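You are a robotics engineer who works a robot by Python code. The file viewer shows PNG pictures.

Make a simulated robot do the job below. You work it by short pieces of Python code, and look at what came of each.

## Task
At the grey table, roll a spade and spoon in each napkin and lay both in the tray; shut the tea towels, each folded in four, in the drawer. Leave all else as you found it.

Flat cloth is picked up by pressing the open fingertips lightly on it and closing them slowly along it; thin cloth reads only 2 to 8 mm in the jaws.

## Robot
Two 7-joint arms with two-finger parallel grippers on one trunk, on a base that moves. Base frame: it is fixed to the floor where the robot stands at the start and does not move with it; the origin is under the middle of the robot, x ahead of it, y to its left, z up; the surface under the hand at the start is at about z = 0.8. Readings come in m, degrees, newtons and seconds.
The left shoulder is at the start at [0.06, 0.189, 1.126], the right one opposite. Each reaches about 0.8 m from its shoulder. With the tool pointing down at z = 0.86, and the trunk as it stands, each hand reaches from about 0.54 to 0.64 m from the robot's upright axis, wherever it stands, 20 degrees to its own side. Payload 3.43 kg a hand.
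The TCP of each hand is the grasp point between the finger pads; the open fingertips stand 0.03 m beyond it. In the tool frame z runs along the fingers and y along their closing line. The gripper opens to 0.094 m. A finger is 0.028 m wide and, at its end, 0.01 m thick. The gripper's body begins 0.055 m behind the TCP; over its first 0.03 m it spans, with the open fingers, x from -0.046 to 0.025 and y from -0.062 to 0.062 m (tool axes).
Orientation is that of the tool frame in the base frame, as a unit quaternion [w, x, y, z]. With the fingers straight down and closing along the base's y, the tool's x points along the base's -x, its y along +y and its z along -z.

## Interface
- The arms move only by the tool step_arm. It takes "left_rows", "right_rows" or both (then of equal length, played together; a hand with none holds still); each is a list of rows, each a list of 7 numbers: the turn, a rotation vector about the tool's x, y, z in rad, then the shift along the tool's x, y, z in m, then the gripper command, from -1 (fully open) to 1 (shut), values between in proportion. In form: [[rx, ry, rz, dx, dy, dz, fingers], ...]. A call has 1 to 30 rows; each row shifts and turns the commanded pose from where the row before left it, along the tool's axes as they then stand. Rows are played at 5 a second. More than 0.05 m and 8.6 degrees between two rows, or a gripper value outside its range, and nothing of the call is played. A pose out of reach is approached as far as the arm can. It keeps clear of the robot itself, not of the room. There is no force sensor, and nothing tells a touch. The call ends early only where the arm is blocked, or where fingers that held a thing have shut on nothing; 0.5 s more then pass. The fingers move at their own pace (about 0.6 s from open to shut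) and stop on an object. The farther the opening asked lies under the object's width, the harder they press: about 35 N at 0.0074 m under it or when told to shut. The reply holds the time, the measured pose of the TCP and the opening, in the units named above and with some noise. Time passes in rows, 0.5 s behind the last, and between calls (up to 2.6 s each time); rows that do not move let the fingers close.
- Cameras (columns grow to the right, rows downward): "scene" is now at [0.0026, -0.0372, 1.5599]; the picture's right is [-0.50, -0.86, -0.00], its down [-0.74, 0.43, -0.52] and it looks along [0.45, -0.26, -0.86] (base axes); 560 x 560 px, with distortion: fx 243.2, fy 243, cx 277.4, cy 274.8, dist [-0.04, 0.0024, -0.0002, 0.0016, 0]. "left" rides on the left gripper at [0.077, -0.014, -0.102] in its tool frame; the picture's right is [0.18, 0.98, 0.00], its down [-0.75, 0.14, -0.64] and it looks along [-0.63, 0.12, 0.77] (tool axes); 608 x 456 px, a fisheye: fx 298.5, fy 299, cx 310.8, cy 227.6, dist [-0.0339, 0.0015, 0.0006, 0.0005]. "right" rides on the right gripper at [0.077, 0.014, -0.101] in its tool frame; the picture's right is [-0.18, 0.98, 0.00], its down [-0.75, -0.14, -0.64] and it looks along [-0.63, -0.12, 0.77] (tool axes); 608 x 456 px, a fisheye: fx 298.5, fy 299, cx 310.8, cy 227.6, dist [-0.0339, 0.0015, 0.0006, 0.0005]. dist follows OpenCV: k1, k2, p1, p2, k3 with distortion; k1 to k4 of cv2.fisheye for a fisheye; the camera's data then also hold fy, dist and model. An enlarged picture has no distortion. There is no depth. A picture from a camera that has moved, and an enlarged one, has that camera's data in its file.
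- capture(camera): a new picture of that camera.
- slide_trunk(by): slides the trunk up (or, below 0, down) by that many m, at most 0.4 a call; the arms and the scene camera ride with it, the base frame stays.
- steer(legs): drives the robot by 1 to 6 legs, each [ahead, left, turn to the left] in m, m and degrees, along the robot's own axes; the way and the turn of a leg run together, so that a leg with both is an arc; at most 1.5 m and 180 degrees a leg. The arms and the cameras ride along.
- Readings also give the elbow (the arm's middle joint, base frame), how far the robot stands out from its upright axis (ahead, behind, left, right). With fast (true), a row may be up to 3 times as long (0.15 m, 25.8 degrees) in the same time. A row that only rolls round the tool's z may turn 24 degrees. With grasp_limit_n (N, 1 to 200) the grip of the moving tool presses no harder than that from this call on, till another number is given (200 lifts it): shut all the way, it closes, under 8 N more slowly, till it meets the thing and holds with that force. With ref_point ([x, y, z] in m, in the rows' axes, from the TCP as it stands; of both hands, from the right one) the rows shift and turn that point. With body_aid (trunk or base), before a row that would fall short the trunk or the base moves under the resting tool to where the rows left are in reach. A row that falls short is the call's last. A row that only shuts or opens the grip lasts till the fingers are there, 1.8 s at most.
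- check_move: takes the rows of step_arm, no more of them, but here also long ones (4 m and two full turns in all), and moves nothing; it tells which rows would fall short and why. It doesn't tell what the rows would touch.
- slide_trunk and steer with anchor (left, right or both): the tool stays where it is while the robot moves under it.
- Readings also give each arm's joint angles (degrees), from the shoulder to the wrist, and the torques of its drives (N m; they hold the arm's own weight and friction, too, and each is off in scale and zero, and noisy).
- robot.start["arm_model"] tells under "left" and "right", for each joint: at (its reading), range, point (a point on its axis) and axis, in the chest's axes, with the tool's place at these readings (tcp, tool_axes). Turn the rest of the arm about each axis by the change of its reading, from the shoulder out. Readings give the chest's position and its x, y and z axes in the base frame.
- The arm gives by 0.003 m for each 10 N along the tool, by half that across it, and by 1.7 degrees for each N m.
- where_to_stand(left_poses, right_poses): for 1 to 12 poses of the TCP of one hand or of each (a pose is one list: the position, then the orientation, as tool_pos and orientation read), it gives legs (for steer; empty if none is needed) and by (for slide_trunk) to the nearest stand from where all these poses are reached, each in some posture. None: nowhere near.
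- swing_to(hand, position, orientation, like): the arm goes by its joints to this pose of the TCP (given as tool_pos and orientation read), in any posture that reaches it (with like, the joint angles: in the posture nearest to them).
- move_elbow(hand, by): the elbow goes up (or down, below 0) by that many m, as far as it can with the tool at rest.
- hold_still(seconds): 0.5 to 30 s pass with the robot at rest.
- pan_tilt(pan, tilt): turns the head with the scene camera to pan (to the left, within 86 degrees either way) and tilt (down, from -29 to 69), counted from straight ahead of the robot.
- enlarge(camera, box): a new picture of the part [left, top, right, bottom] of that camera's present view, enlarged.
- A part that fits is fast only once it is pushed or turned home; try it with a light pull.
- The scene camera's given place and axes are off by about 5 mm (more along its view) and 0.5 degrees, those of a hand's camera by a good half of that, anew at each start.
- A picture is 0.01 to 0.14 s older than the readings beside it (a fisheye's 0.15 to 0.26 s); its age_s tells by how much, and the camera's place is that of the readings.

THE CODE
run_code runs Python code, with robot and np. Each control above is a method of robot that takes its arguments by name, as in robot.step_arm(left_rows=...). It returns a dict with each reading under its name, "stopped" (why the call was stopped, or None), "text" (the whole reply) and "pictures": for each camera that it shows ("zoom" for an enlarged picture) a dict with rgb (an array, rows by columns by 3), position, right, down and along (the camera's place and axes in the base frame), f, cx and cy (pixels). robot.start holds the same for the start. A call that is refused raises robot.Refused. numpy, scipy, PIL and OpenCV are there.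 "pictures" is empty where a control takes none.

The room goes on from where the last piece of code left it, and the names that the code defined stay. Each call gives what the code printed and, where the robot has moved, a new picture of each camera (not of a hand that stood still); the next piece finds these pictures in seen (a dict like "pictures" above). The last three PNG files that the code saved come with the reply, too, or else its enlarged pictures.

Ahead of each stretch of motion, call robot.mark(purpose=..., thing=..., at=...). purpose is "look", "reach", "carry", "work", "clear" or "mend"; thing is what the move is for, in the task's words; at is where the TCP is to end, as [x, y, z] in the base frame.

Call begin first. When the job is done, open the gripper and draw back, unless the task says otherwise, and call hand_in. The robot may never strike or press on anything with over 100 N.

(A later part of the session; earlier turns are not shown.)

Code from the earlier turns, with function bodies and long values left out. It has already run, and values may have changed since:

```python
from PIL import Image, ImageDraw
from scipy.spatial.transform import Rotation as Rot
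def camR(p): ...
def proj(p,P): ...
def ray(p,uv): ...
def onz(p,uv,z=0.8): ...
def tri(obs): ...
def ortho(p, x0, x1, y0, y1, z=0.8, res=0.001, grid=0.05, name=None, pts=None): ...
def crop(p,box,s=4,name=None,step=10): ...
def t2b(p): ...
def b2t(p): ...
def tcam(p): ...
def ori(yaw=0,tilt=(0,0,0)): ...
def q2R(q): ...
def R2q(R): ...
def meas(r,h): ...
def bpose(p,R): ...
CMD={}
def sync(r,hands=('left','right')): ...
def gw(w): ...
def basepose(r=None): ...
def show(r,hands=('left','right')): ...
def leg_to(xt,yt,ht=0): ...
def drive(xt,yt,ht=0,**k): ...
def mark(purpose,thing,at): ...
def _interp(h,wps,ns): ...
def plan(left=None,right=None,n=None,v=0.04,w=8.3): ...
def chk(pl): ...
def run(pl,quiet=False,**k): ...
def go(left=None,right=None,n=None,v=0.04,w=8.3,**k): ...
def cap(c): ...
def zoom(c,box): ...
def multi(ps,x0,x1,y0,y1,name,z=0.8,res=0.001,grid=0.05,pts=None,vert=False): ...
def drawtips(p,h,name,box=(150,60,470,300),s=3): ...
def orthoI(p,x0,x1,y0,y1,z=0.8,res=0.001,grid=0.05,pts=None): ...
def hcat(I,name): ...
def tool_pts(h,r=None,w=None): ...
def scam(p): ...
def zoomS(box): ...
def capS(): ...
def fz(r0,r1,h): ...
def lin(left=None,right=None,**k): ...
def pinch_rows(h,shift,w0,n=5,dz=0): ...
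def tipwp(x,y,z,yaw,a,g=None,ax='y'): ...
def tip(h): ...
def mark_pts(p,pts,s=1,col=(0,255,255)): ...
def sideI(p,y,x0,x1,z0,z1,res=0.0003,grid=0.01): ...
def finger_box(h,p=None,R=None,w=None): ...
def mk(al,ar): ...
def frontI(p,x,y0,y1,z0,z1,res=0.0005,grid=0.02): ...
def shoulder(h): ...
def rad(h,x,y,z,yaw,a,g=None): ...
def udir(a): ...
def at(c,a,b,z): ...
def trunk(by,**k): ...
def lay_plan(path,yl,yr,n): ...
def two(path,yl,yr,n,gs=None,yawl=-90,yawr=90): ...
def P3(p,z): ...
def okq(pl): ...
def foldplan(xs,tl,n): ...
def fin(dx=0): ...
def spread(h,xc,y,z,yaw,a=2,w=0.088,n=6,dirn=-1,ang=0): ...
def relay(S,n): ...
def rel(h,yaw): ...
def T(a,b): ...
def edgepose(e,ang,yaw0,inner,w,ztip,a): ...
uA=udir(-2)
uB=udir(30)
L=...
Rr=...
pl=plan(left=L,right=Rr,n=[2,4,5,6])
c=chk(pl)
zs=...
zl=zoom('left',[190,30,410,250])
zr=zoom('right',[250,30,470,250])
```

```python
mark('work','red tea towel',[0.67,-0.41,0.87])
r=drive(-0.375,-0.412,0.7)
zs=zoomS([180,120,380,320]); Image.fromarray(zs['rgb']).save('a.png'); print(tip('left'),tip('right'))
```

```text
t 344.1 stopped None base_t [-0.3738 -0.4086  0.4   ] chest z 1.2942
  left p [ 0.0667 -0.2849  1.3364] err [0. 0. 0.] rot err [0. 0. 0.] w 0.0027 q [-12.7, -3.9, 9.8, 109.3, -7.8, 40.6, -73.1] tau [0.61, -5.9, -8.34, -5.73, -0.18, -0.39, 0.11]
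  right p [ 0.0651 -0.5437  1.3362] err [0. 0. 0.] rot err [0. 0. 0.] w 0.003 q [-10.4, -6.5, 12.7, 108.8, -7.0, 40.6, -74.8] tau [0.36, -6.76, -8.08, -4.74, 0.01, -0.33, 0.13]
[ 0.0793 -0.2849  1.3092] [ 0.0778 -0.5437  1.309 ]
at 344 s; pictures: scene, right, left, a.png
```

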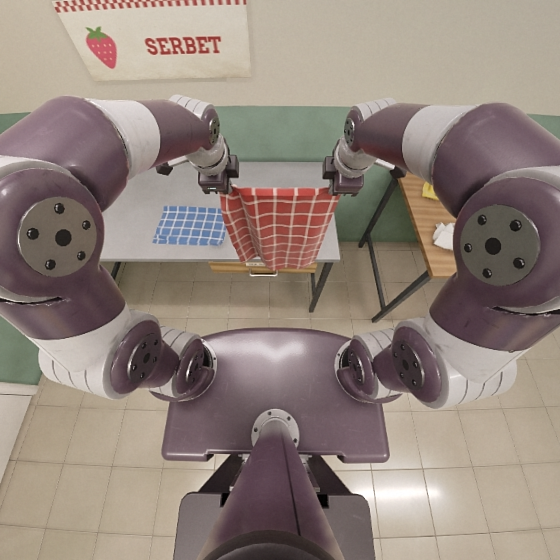

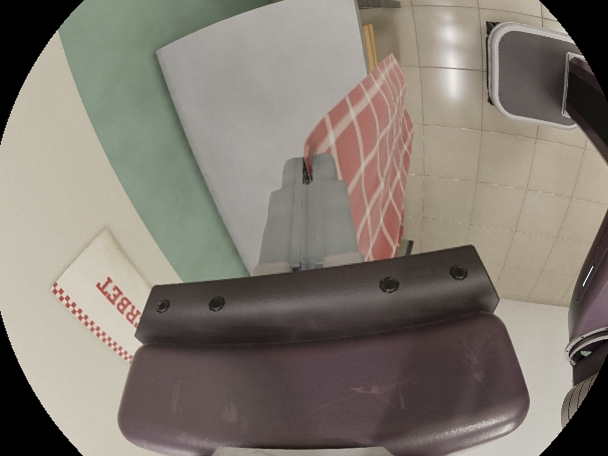

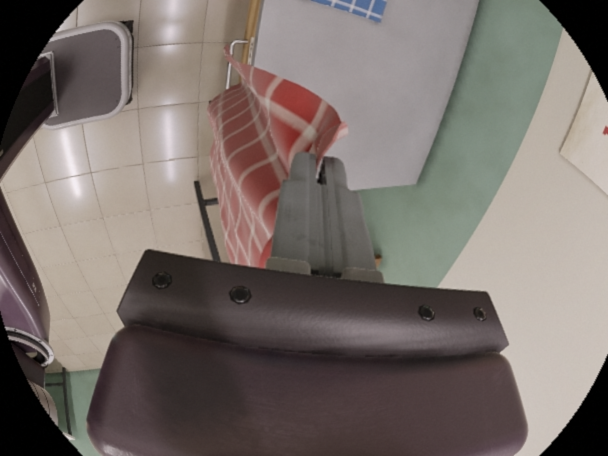

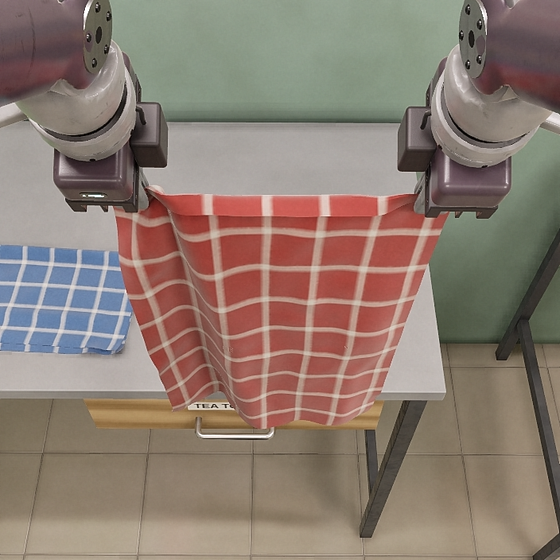

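```python
zd=zoomS([205,245,325,285]); zdl=zoom('left',[200,0,290,90]); zdr=zoom('right',[340,0,420,80])
Image.fromarray(zd['rgb']).save('a.png'); hcat([Image.fromarray(zdl['rgb']),Image.fromarray(zdr['rgb'])],'b.png')
zd2=zoomS([240,250,290,285]); Image.fromarray(zd2['rgb']).save('c.png')
```

```text
at 348 s; pictures: a.png, b.png, c.png
```

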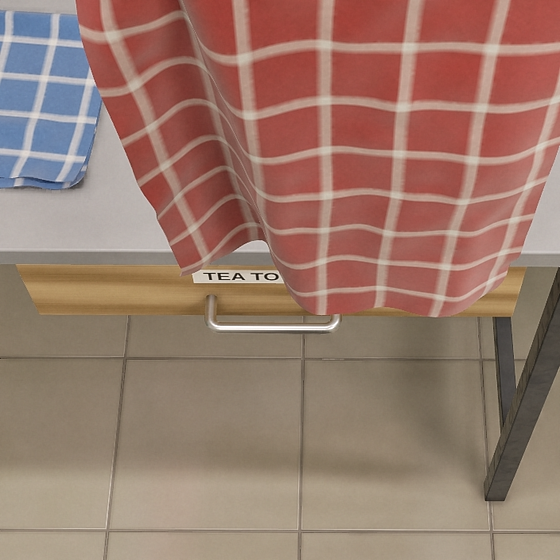

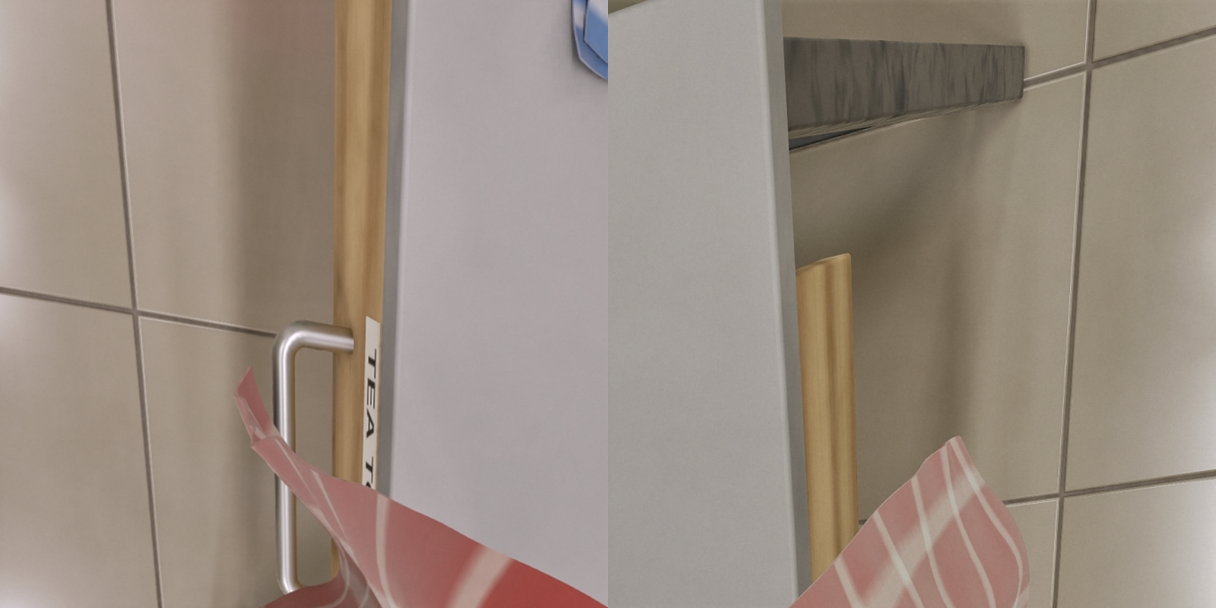

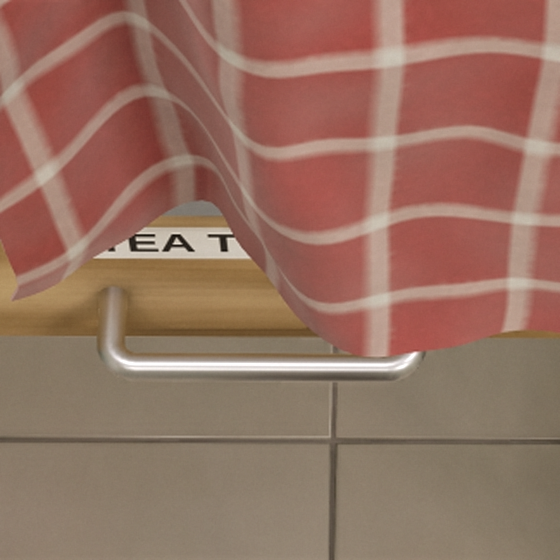

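```python
print('post base',tri([(zd2,(112,294)),(zdl,(352,340))]))
print('left bend',tri([(zd2,(117,361)),(zdl,(289,338))]))
print('right bend',tri([(zd2,(405,363)),(zdl,(291,589))]))
print('label bl',tri([(zd,(193,283)),(zdl,(365,317))]))
print('front br',tri([(zd,(512,317)),(zdr,(849-608,254))]))
def onx(p,uv,x):
    w=ray(p,uv)[0]; o=p['position']; return o+w*(x-o[0])/w[0]
for uv in [(38,314),(17,265),(526,268),(512,317)]: print(uv,onx(zd,uv,0.205))
print('table edge',onz(zd,(60,252),0.80),onx(zd,(60,264),0.187))
```

```text
post base (array([ 0.1914, -0.2763,  0.7046]), [array([-1.9,  1.4]), array([1.1, 2. ])])
left bend (array([ 0.1581, -0.2804,  0.7056]), [array([-2.5,  1.8]), array([1.5, 2.7])])
right bend (array([ 0.1576, -0.4025,  0.7068]), [array([-2.1,  2. ]), array([1.5, 1.9])])
label bl (array([ 0.1887, -0.2623,  0.7394]), [array([-0.6,  0.4]), array([0.8, 1.5])])
front br (array([ 0.199 , -0.5961,  0.6544]), [array([0.3, 0.2]), array([-0.4,  1. ])])
(38, 314) [ 0.205  -0.0816  0.6417]
(17, 265) [ 0.205  -0.0847  0.7455]
(526, 268) [ 0.205  -0.5975  0.7476]
(512, 317) [ 0.205  -0.5975  0.6438]
table edge [[ 0.1874 -0.1422  0.8   ]] [ 0.187  -0.1375  0.7782]
at 348 s; pictures: none, as the robot has not moved
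```

```python
print(onz(zd,(262,240),0.865),onz(zd,(183,276),0.865),onz(zd,(320,316),0.865))
yl,yr=-0.283,-0.543
path=[(0.072,1.15,-17),(0.072,0.97,-10),(0.11,0.875,-12),(0.19,0.842,-20),(0.272,0.838,-30)]
pl=plan(left=[rad('left',x,yl,z,-90,a,1) for x,z,a in path],right=[rad('right',x,yr,z,90,a,1) for x,z,a in path],n=[5,5,3,3,3]); c=chk(pl)
if 'every row' in c['text']:
    r=run(pl)
    zs=zoomS([220,200,340,340]); Image.fromarray(zs['rgb']).save('a.png')
```

```text
[[ 0.1618 -0.3409  0.865 ]] [[ 0.1238 -0.2728  0.865 ]] [[ 0.0849 -0.3942  0.865 ]]
check 19 rows: every row is in reach
t 354.8 stopped None base_t [-0.374  -0.4086  0.4   ] chest z 1.2942
  left p [ 0.2561 -0.2814  0.8651] err [-0.001  -0.      0.0011] rot err [-0.1 -0.1 -0.1] w 0.0027 q [-6.5, 80.2, 18.1, 52.9, -4.5, -1.4, -79.5] tau [0.74, -16.76, -10.43, -3.79, -0.01, -0.63, 0.14]
  right p [ 0.2567 -0.5454  0.8655] err [-0.0004 -0.001   0.0015] rot err [-0.1 -0.1  0. ] w 0.003 q [-5.0, 75.7, 29.1, 44.6, -13.4, 0.4, -71.2] tau [0.69, -18.28, -9.59, -2.66, 0.09, -0.48, 0.11]
at 355 s; pictures: scene, right, left, a.png
```

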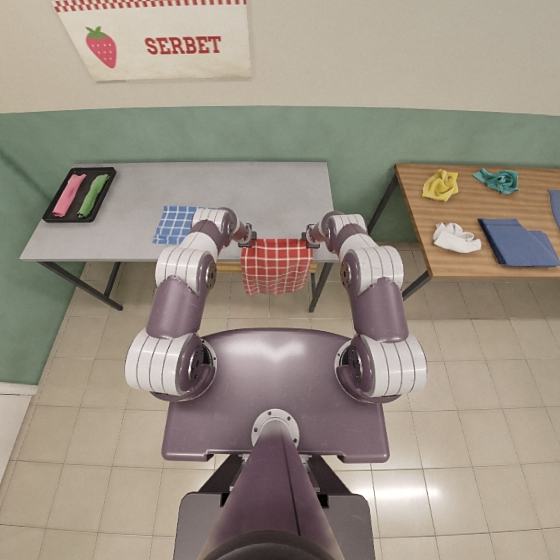

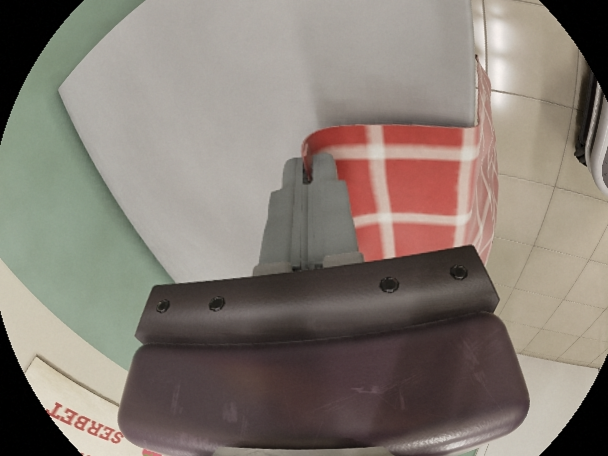

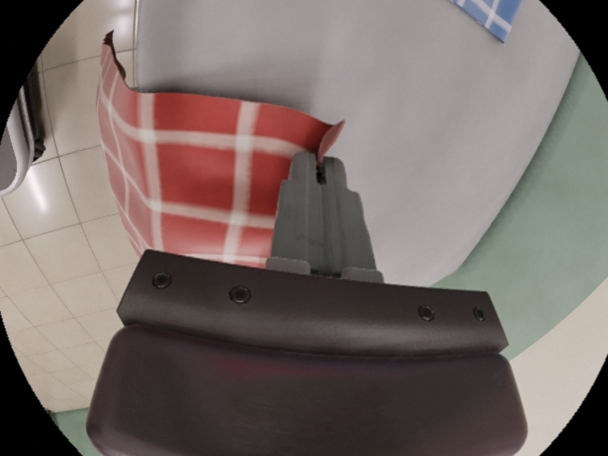

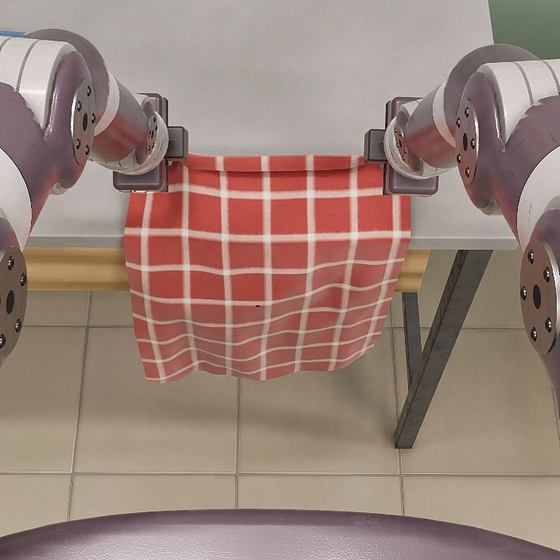

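```python
r=drive(0.028,-0.409,0.3)
print(tip('left'),tip('right'))
zs=zoomS([220,235,340,345]); orthoI(zs,0.22,0.74,-0.66,-0.16,z=0.80,res=0.0006).save('a.png')
pr=cap('right'); pl_=cap('left')
hcat([orthoI(pl_,0.2,0.75,-0.42,-0.16,z=0.802,res=0.0007),orthoI(pr,0.2,0.75,-0.66,-0.40,z=0.799,res=0.0007)],'b.png')
```

```text
t 360.0 stopped None base_t [ 0.0374 -0.4116  0.1   ] chest z 1.2943
  left p [ 0.6711 -0.2876  0.8648] err [0. 0. 0.] rot err [0. 0. 0.] w 0.0027 q [-6.5, 80.1, 18.3, 52.7, -4.3, -1.3, -79.7] tau [0.67, -17.17, -9.98, -3.27, 0.0, -0.67, 0.12]
  right p [ 0.6692 -0.5508  0.8647] err [0. 0. 0.] rot err [0. 0. 0.] w 0.003 q [-5.0, 75.7, 29.1, 44.5, -13.4, 0.5, -71.2] tau [0.57, -18.72, -9.2, -3.14, 0.03, -0.6, 0.14]
[ 0.686  -0.2893  0.8388] [ 0.6842 -0.5495  0.8387]
at 360 s; pictures: scene, right, left, a.png, b.png
```

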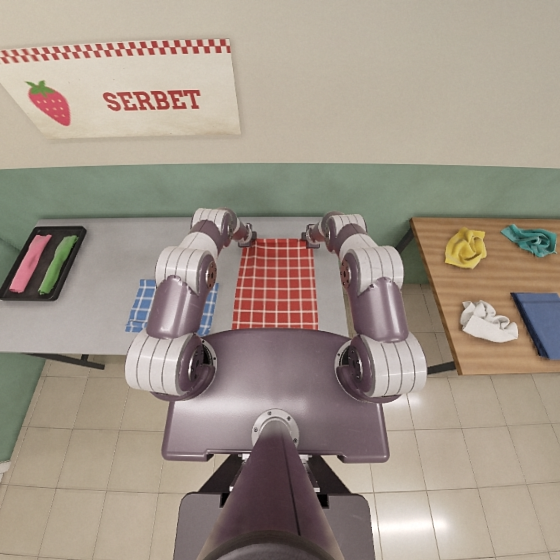

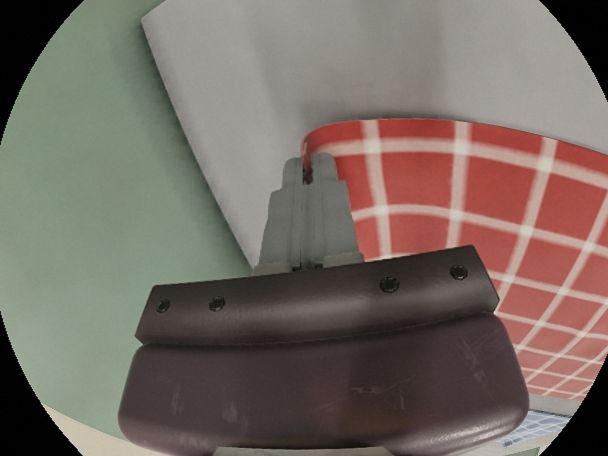

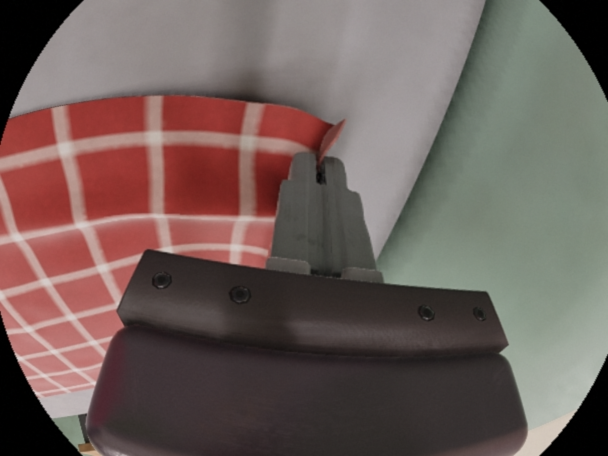

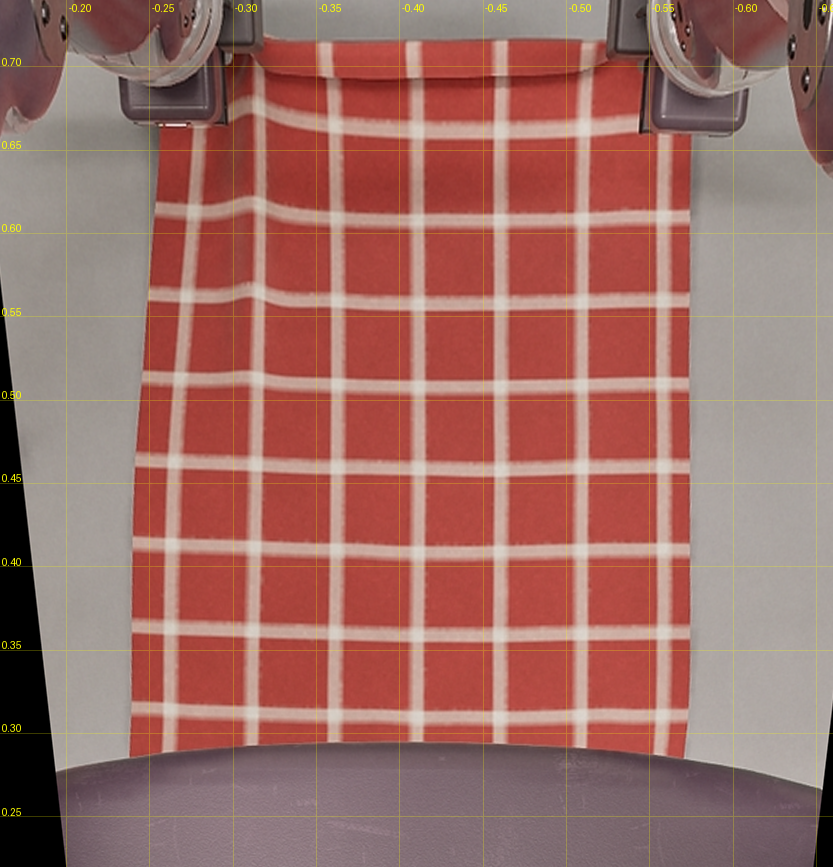

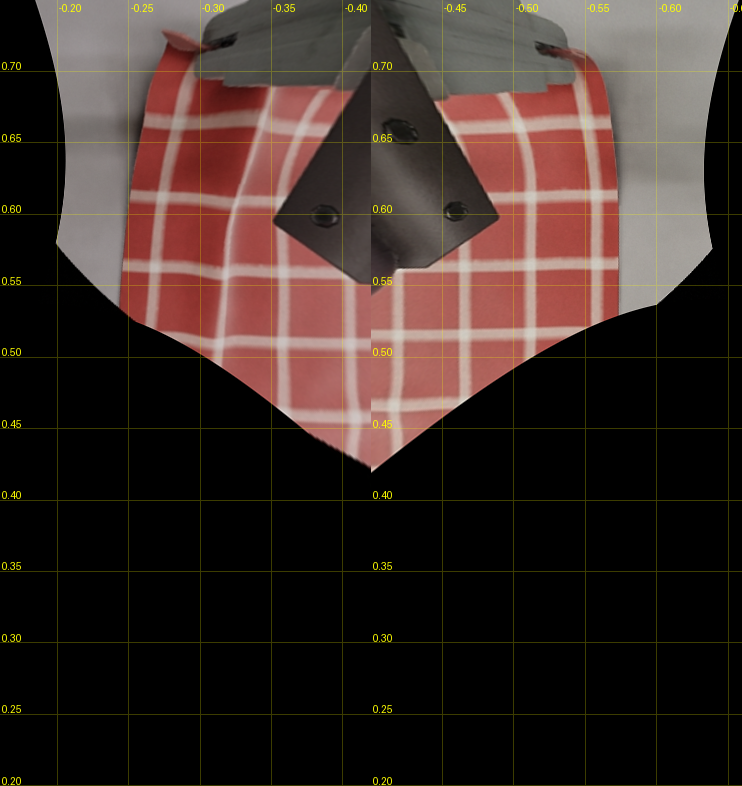

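```python
mark('work','red tea towel',[0.313,-0.42,0.84])
yl,yr=-0.289,-0.549
path=[(0.60,0.915,-20),(0.525,0.985,-10),(0.49,0.985,-6),(0.42,0.912,0),(0.363,0.856,8)]
pl=plan(left=[rad('left',x,yl,z,-90,a,1) for x,z,a in path],right=[rad('right',x,yr,z,90,a,1) for x,z,a in path],n=[4,3,1,3,3]); c=chk(pl)
if 'every row' in c['text']:
    r=run(pl)
    pr=cap('right'); pl_=cap('left')
    hcat([orthoI(pl_,0.22,0.58,-0.42,-0.16,z=0.802,res=0.0006),orthoI(pr,0.22,0.58,-0.66,-0.40,z=0.799,res=0.0006)],'b.png')
```

```text
check 14 rows: every row is in reach
t 363.2 stopped None base_t [ 0.0374 -0.4116  0.1   ] chest z 1.2941
  left p [ 0.3659 -0.2908  0.886 ] err [-0.0011 -0.0008  0.0003] rot err [ 0.1 -0.3  0. ] w 0.0027 q [-14.7, 52.7, 35.1, 96.4, -3.0, 3.6, -72.3] tau [0.88, -12.09, -6.8, 0.7, 0.05, 0.35, 0.1]
  right p [ 0.3654 -0.5472  0.8866] err [-0.0017  0.001   0.0009] rot err [ 0.1 -0.  -0.1] w 0.0027 q [-11.2, 50.5, 38.8, 94.7, 2.0, 3.9, -80.7] tau [0.74, -13.21, -5.97, 0.93, 0.12, 0.31, 0.09]
at 363 s; pictures: scene, right, left, b.png
```

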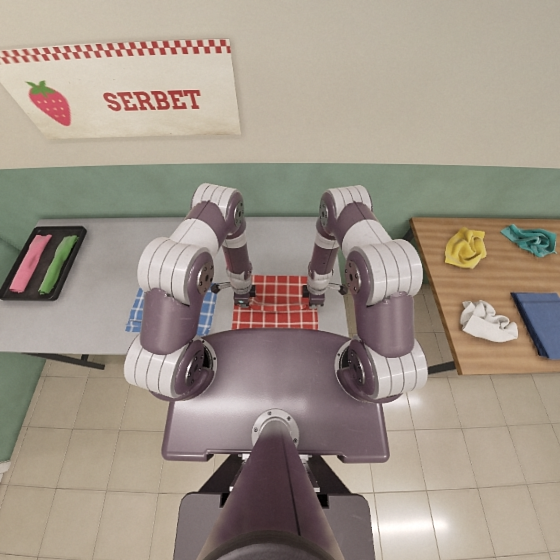

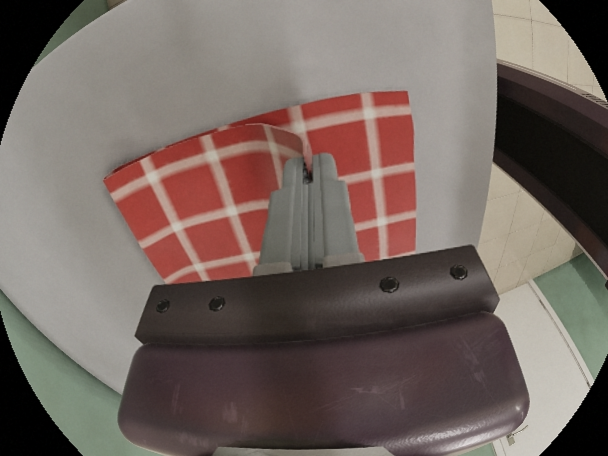

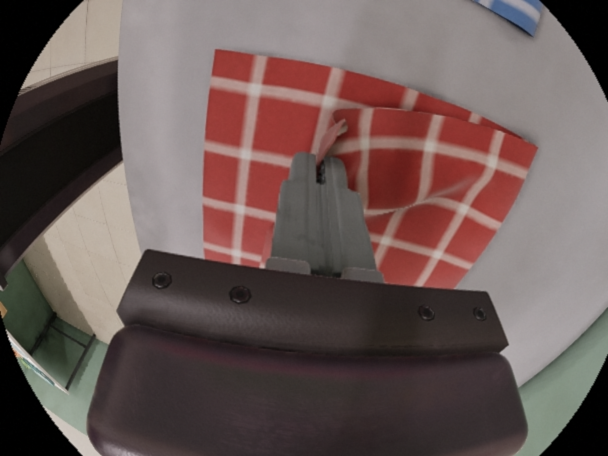

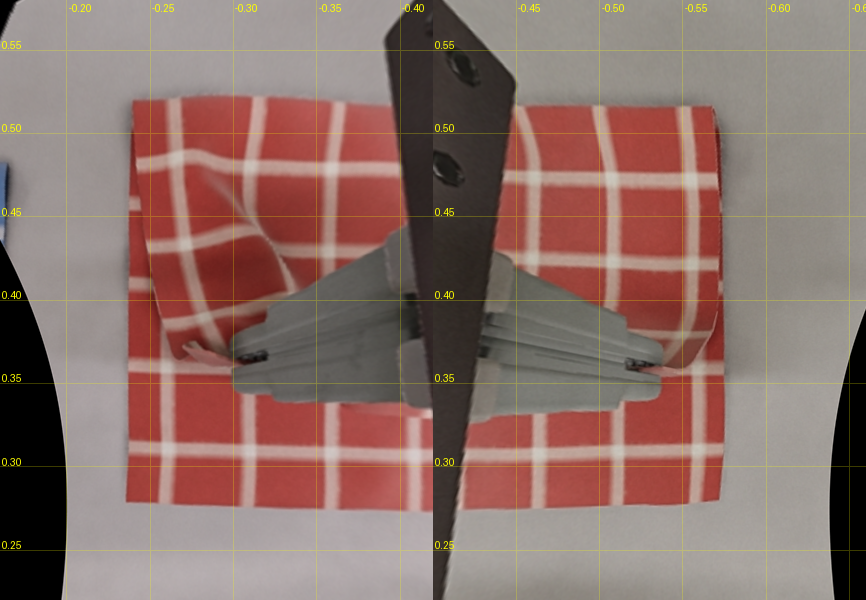

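```python
path=[(0.339,0.856,10),(0.316,0.827,12),(0.309,0.8085,12)]
L=[rad('left',x,yl,z,-90,a,1) for x,z,a in path]; Rr=[rad('right',x,yr,z,90,a,1) for x,z,a in path]
pl=plan(left=L,right=Rr,n=[2,2,2]); c=chk(pl)
if 'every row' in c['text']:
    r=run(pl)
    pr=cap('right'); pl_=cap('left')
    hcat([orthoI(pl_,0.22,0.58,-0.42,-0.16,z=0.802,res=0.0006),orthoI(pr,0.22,0.58,-0.66,-0.40,z=0.799,res=0.0006)],'b.png')
```

```text
check 6 rows: every row is in reach
t 365.4 stopped None base_t [ 0.0374 -0.4116  0.1   ] chest z 1.2839
  left p [ 0.3139 -0.2916  0.8379] err [-0.001  -0.0007  0.0001] rot err [-0.1 -0.1  0.2] w 0.0027 q [-18.0, 52.4, 50.6, 85.7, 1.4, 3.1, -73.3] tau [0.57, -10.24, -5.84, 0.79, -0.08, 0.48, 0.21]
  right p [ 0.3139 -0.546   0.8385] err [-0.0012  0.0015  0.0007] rot err [-0.  -0.  -0.1] w 0.003 q [-14.1, 53.5, 48.4, 88.3, 2.4, 1.8, -78.2] tau [0.43, -11.97, -5.33, 1.44, -0.01, 0.38, 0.15]
at 366 s; pictures: scene, right, left, b.png
```

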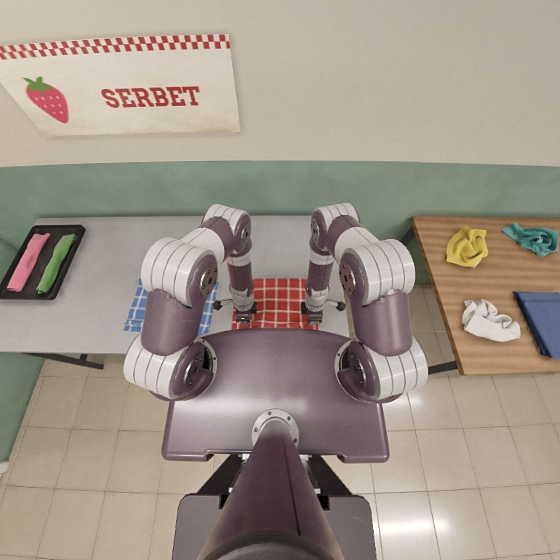

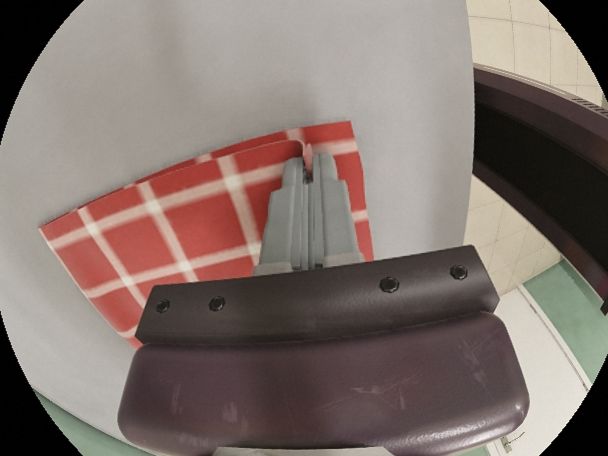

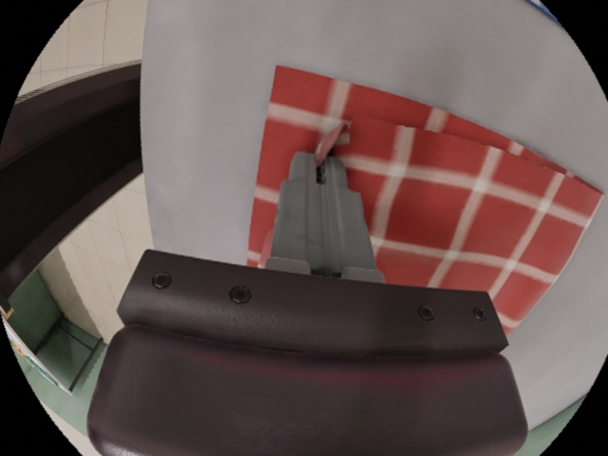

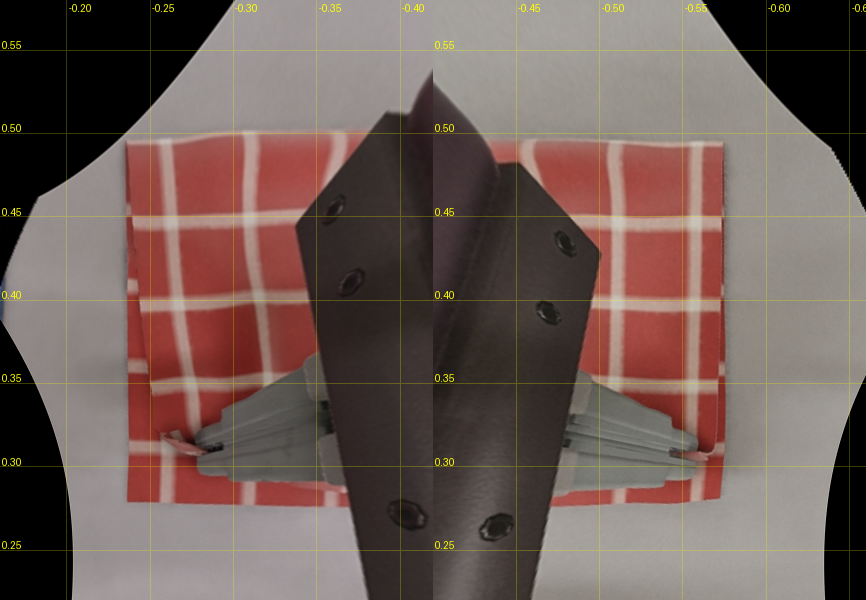

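```python
mark('clear','red tea towel',[0.33,-0.42,0.94])
L=[rad('left',0.309,-0.282,0.8085,-90,12,1),rad('left',0.306,-0.282,0.813,-90,12,gw(0.03)),rad('left',0.304,-0.282,0.84,-90,9,gw(0.05)),rad('left',0.32,-0.282,0.91,-90,0,gw(0.05))]
Rr=[rad('right',0.309,-0.549,0.8085,90,12,1),rad('right',0.306,-0.549,0.813,90,12,gw(0.03)),rad('right',0.304,-0.549,0.84,90,9,gw(0.05)),rad('right',0.32,-0.549,0.91,90,0,gw(0.05))]
pl=plan(left=L,right=Rr,n=[1,2,2,3]); c=chk(pl)
if 'every row' in c['text']:
    r=run(pl)
    pr=cap('right'); pl_=cap('left')
    hcat([orthoI(pl_,0.22,0.58,-0.44,-0.18,z=0.802,res=0.0006),orthoI(pr,0.22,0.58,-0.64,-0.38,z=0.799,res=0.0006)],'b.png')
    zs=zoomS([220,255,340,345]); orthoI(zs,0.22,0.58,-0.66,-0.16,z=0.80,res=0.0006).save('a.png')
```

```text
check 8 rows: every row is in reach
t 368.5 stopped None base_t [ 0.0374 -0.4116  0.1   ] chest z 1.2951
  left p [ 0.3188 -0.2822  0.9394] err [-0.0012 -0.0002 -0.0006] rot err [ 0.2 -0.1  0.1] w 0.0498 q [-15.5, 27.5, 56.7, 104.9, 1.3, -9.3, -75.8] tau [0.7, -8.45, -6.27, 0.49, -0.04, 0.01, 0.13]
  right p [ 0.3185 -0.5481  0.9403] err [-0.0015  0.0009  0.0003] rot err [ 0.1 -0.2 -0. ] w 0.0498 q [-13.3, 11.3, 78.6, 90.4, -0.1, -0.7, -76.6] tau [0.52, -8.42, -6.77, 0.33, 0.04, 0.11, 0.11]
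at 369 s; pictures: scene, right, left, b.png, a.png
```

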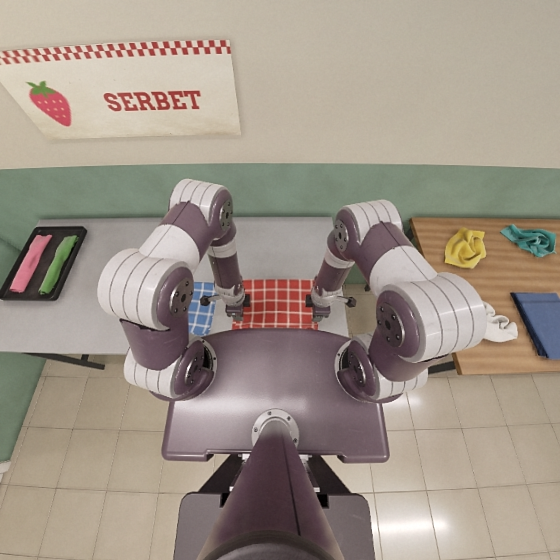

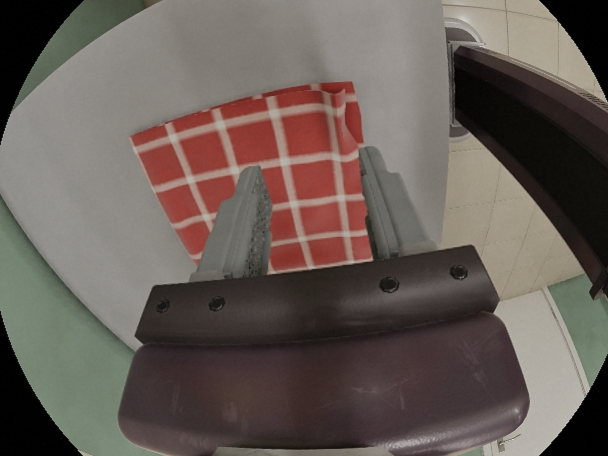

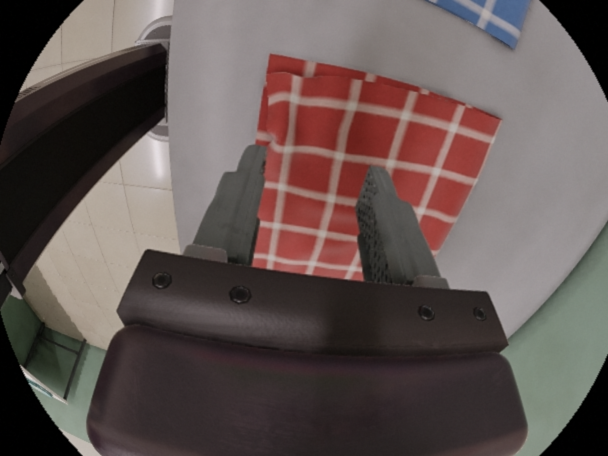

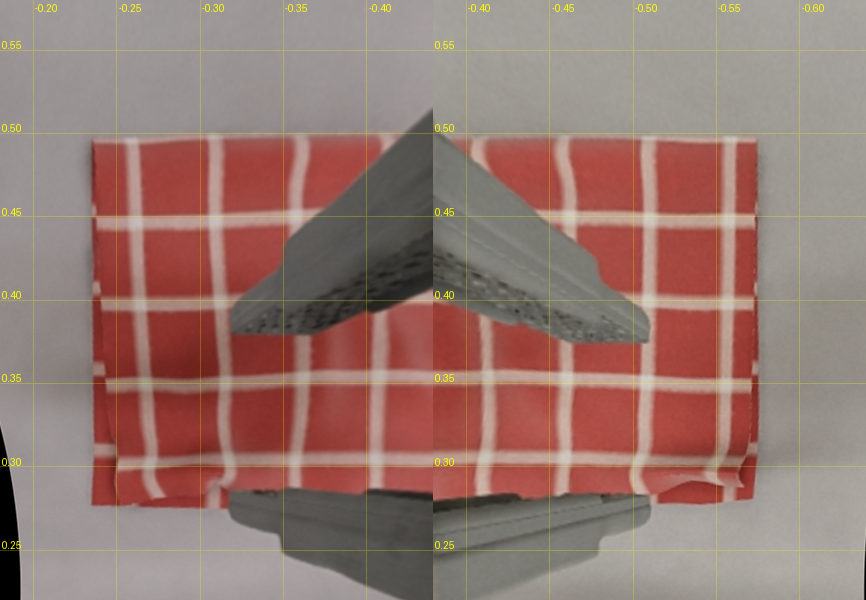

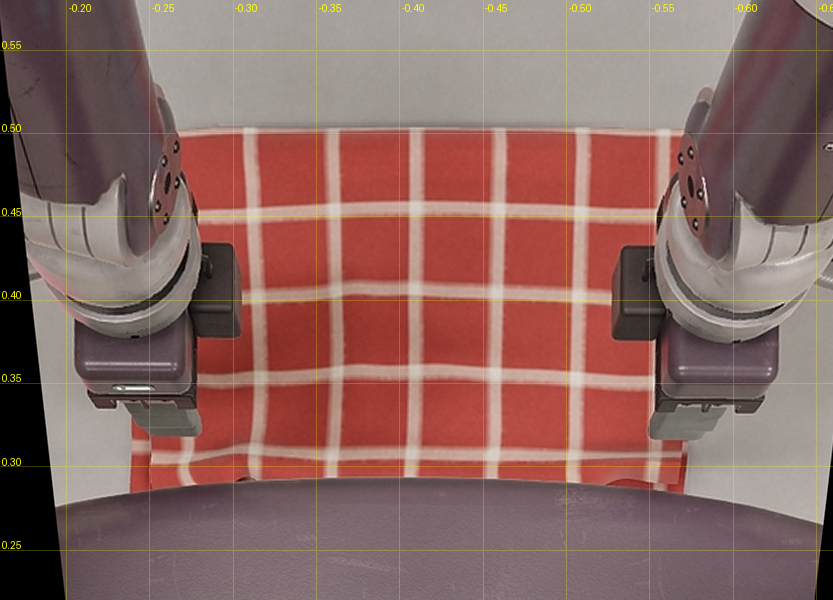

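```python
zl=zoom('left',[90,0,220,170]); zr=zoom('right',[410,0,540,170])
hcat([Image.fromarray(zl['rgb']),Image.fromarray(zr['rgb'])],'a.png')
pl_=cap('left'); pr=cap('right')
hcat([Image.fromarray(pl_['rgb'][:330,:304]).resize((608,660)),Image.fromarray(pr['rgb'][:330,304:]).resize((608,660))],'b.png')
print(pl_['position'],pr['position'])
```

```text
[ 0.3034 -0.2052  1.0421] [ 0.3033 -0.6262  1.0412]
at 369 s; pictures: a.png, b.png
```

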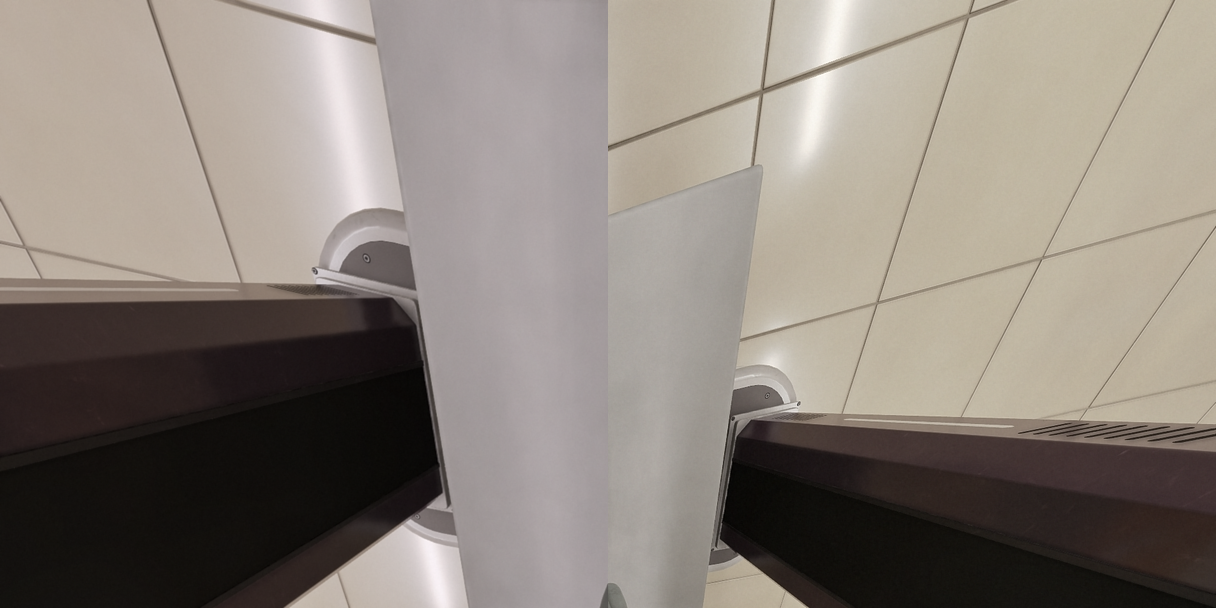

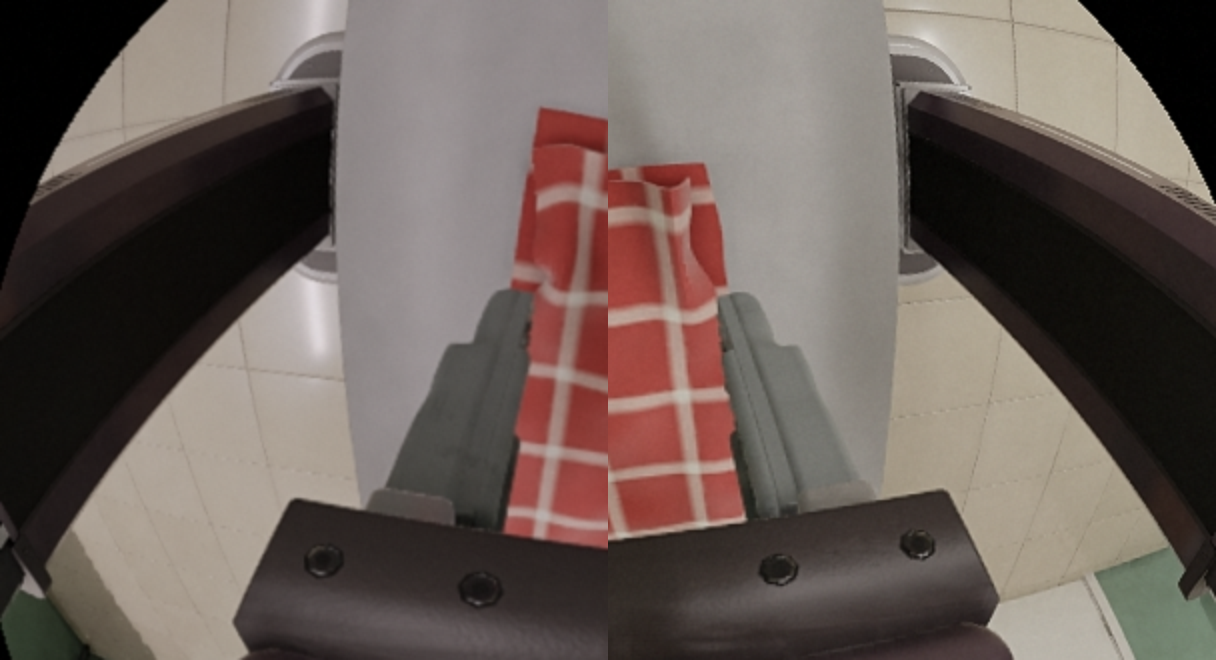

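```python
def cross(p1,uv1,p2,uv2):
    a=ray(p1,uv1)[0][:2]; b=ray(p2,uv2)[0][:2]; s=np.linalg.solve(np.array([a,-b]).T,(p2['position']-p1['position'])[:2]); return p1['position'][:2]+s[0]*a
bp=basepose()
print(bp)
print('left edge',cross(pl_,(100,97),pr,(525,189))-bp[:2]); print('right edge',cross(pl_,(100,178),pr,(525,100))-bp[:2])
def virt(W,base,dz=0):
    "targets as they would stand to the robot if it stood at base (x,y,heading), trunk moved by dz"
    b=basepose(); Rz=Rot.from_euler('z',b[2]-base[2],degrees=True).as_matrix()
    return [(Rz@(np.array(p,float)-[base[0],base[1],dz])+[b[0],b[1],0],Rz@R,g) for p,R,g in W]
yc=-0.405
for base in [(-0.06,-0.38,0),(-0.08,-0.34,-10),(-0.10,-0.30,-15),(-0.10,-0.25,-25)]:
  for dz in (-0.12,):
    L=[([0.42,yc+0.14,0.94],ori(-125),0),([0.465,yc,0.88],ori(-180),0),([0.465,yc,0.829],ori(-180),0)]
    Rr=[([0.30,yc-0.10,0.94],ori(55),0),([0.305,yc,0.88],ori(0),0),([0.305,yc,0.829],ori(0),0)]
    print(base,dz); c=chk(plan(left=virt(L,base,dz),right=virt(Rr,base,dz)))
```

```text
[ 0.0374 -0.4116  0.1   ]
left edge [-0.0727  0.0747]
right edge [-0.0815 -0.0768]
(-0.06, -0.38, 0) -0.12
check 16 rows: every row is in reach
(-0.08, -0.34, -10) -0.12
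check 16 rows: every row is in reach
(-0.1, -0.3, -15) -0.12
check 16 rows: every row is in reach
(-0.1, -0.25, -25) -0.12
check 16 rows: every row is in reach
at 369 s; pictures: scene
```

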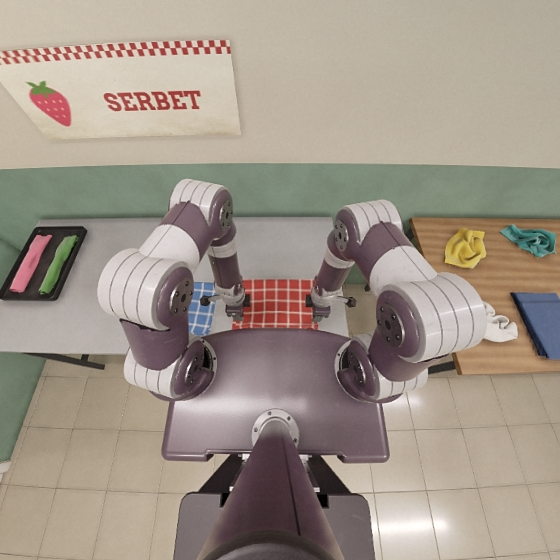

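```python
print([ (j['range']) for j in robot.start['arm_model']['left']['joints']] if 'joints' in robot.start['arm_model']['left'] else robot.start['arm_model']['left'].keys())
H=np.array([0.158,-0.341,0.706])
for base,dz,a in [((-0.50,-0.42,0),-0.12,-65),((-0.55,-0.42,0),-0.12,-65),((-0.55,-0.45,0),-0.17,-70),((-0.50,-0.45,0),-0.17,-60),((-0.58,-0.45,0),-0.12,-70)]:
    R=ori(-90,(0,a,0)); p=H-0.014*R[:,2]
    L=[(p-0.07*R[:,2]+[0,0,0.02],R,0),(p,R,0),(p+[-0.28,0,0],R,0)]
    print(base,dz,a); c=chk(plan(left=virt(L,base,dz)))
```

```text
dict_keys(['at', 'range', 'point', 'axis', 'slides', 'tcp', 'tool_axes'])
(-0.5, -0.42, 0) -0.12 -65
check 19 rows: every row is in reach
(-0.55, -0.42, 0) -0.12 -65
check 20 rows: left hand would fall short: row 12 (row 12: the arm would meet the robot's body; short by 0.007 m and 0.0 degrees; another posture of the arm reaches the last pose; with body_aid the robot looks for a place from which the rows are in reach)
(-0.55, -0.45, 0) -0.17 -70
check 19 rows: every row is in reach
(-0.5, -0.45, 0) -0.17 -60
check 19 rows: every row is in reach
(-0.58, -0.45, 0) -0.12 -70
check 20 rows: left hand would fall short: row 12 (row 12: the arm would meet the robot's body; short by 0.03 m and 0.0 degrees; another posture of the arm reaches the last pose; with body_aid the robot looks for a place from which the rows are in reach)
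at 369 s; pictures: scene
```

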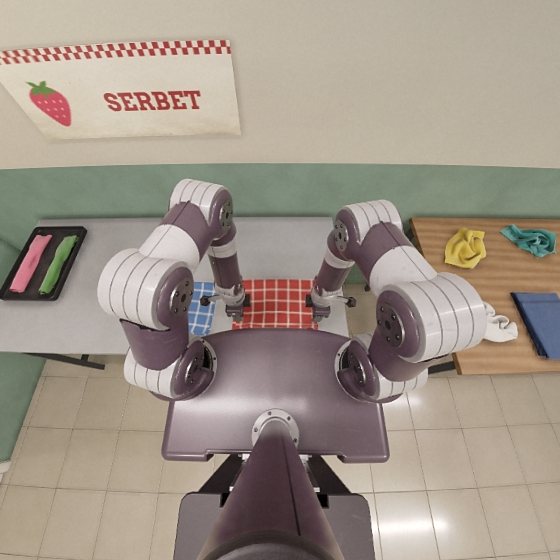

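```python
print(robot.start['arm_model']['left']['range'])
mark('reach','drawer',[0.145,-0.341,0.712])
r=drive(-0.49,-0.42,0)
r=trunk(-0.12)
RH=ori(-90,(0,-65,0)); pH=H-0.014*RH[:,2]
pr_=CMD['right'][0]
pl=plan(left=[(pH-0.065*RH[:,2],RH,gw(0.04))],right=[(pr_+[0.02,0,0.14],ori(80),gw(0.05))],n=[9]); c=chk(pl)
pl2=plan(left=[(pH-0.065*RH[:,2],RH,gw(0.04)),(pH,RH,None),(pH+[-0.28,0,0],RH,None)]); c2=chk(pl2)
if 'every row' in c['text']:
    r=run(pl)
    zl=zoom('left',[200,60,440,300]); Image.fromarray(zl['rgb']).save('a.png')
    zs=zoomS([215,215,335,295]); Image.fromarray(zs['rgb']).save('b.png')
```

```text
[[-129.0, 129.0], [-18.0, 155.0], [-26.0, 95.0], [2.0, 147.0], [-164.0, 164.0], [-115.0, 55.0], [-172.0, 172.0]]
t 371.7 stopped None base_t [-0.4768 -0.4192  0.3   ] chest z 1.2951
  left p [-0.1972 -0.2908  0.9394] err [0. 0. 0.] rot err [0. 0. 0.] w 0.0498 q [-15.6, 27.5, 56.7, 105.0, 1.4, -9.3, -75.7] tau [0.56, -8.51, -6.54, 0.41, -0.09, 0.17, 0.18]
  right p [-0.1952 -0.5555  0.9398] err [0. 0. 0.] rot err [0. 0. 0.] w 0.0498 q [-13.4, 11.4, 78.5, 90.3, -0.1, -0.6, -76.5] tau [0.42, -8.3, -6.74, 0.4, 0.05, 0.17, 0.18]
t 373.6 stopped None base_t [-0.4769 -0.4192  0.3   ] chest z 1.1772
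  left p [-0.1987 -0.2909  0.8202] err [0. 0. 0.] rot err [0. 0. 0.] w 0.0498 q [-15.7, 26.9, 58.1, 103.7, 1.4, -8.9, -75.6] tau [0.73, -8.26, -6.39, 0.35, -0.03, 0.11, 0.13]
  right p [-0.1973 -0.5554  0.8206] err [0. 0. 0.] rot err [0. 0. 0.] w 0.0498 q [-13.6, 11.6, 79.0, 89.8, -1.2, -0.6, -75.2] tau [0.59, -8.23, -6.63, 0.02, 0.01, 0.08, 0.15]
check 9 rows: every row is in reach
check 18 rows: every row is in reach
t 376.2 stopped None base_t [-0.4769 -0.4192  0.3   ] chest z 1.179
  left p [ 0.0868 -0.3402  0.7389] err [ 0.0004  0.0008 -0.0005] rot err [ 0.1  0.1 -0.2] w 0.0407 q [-19.1, 78.2, 48.3, 45.0, 20.1, -57.0, -93.3] tau [-0.12, -14.24, -6.89, -1.66, 0.02, -1.15, 0.14]
  right p [-0.1766 -0.5564  0.9597] err [ 0.0007 -0.001  -0.0009] rot err [-0.1 -0.1  0.3] w 0.0498 q [-12.4, -9.0, 60.1, 109.4, -0.4, 19.4, -67.0] tau [0.33, -6.5, -7.94, -1.68, 0.05, 0.08, 0.15]
at 376 s; pictures: scene, right, left, a.png, b.png
```

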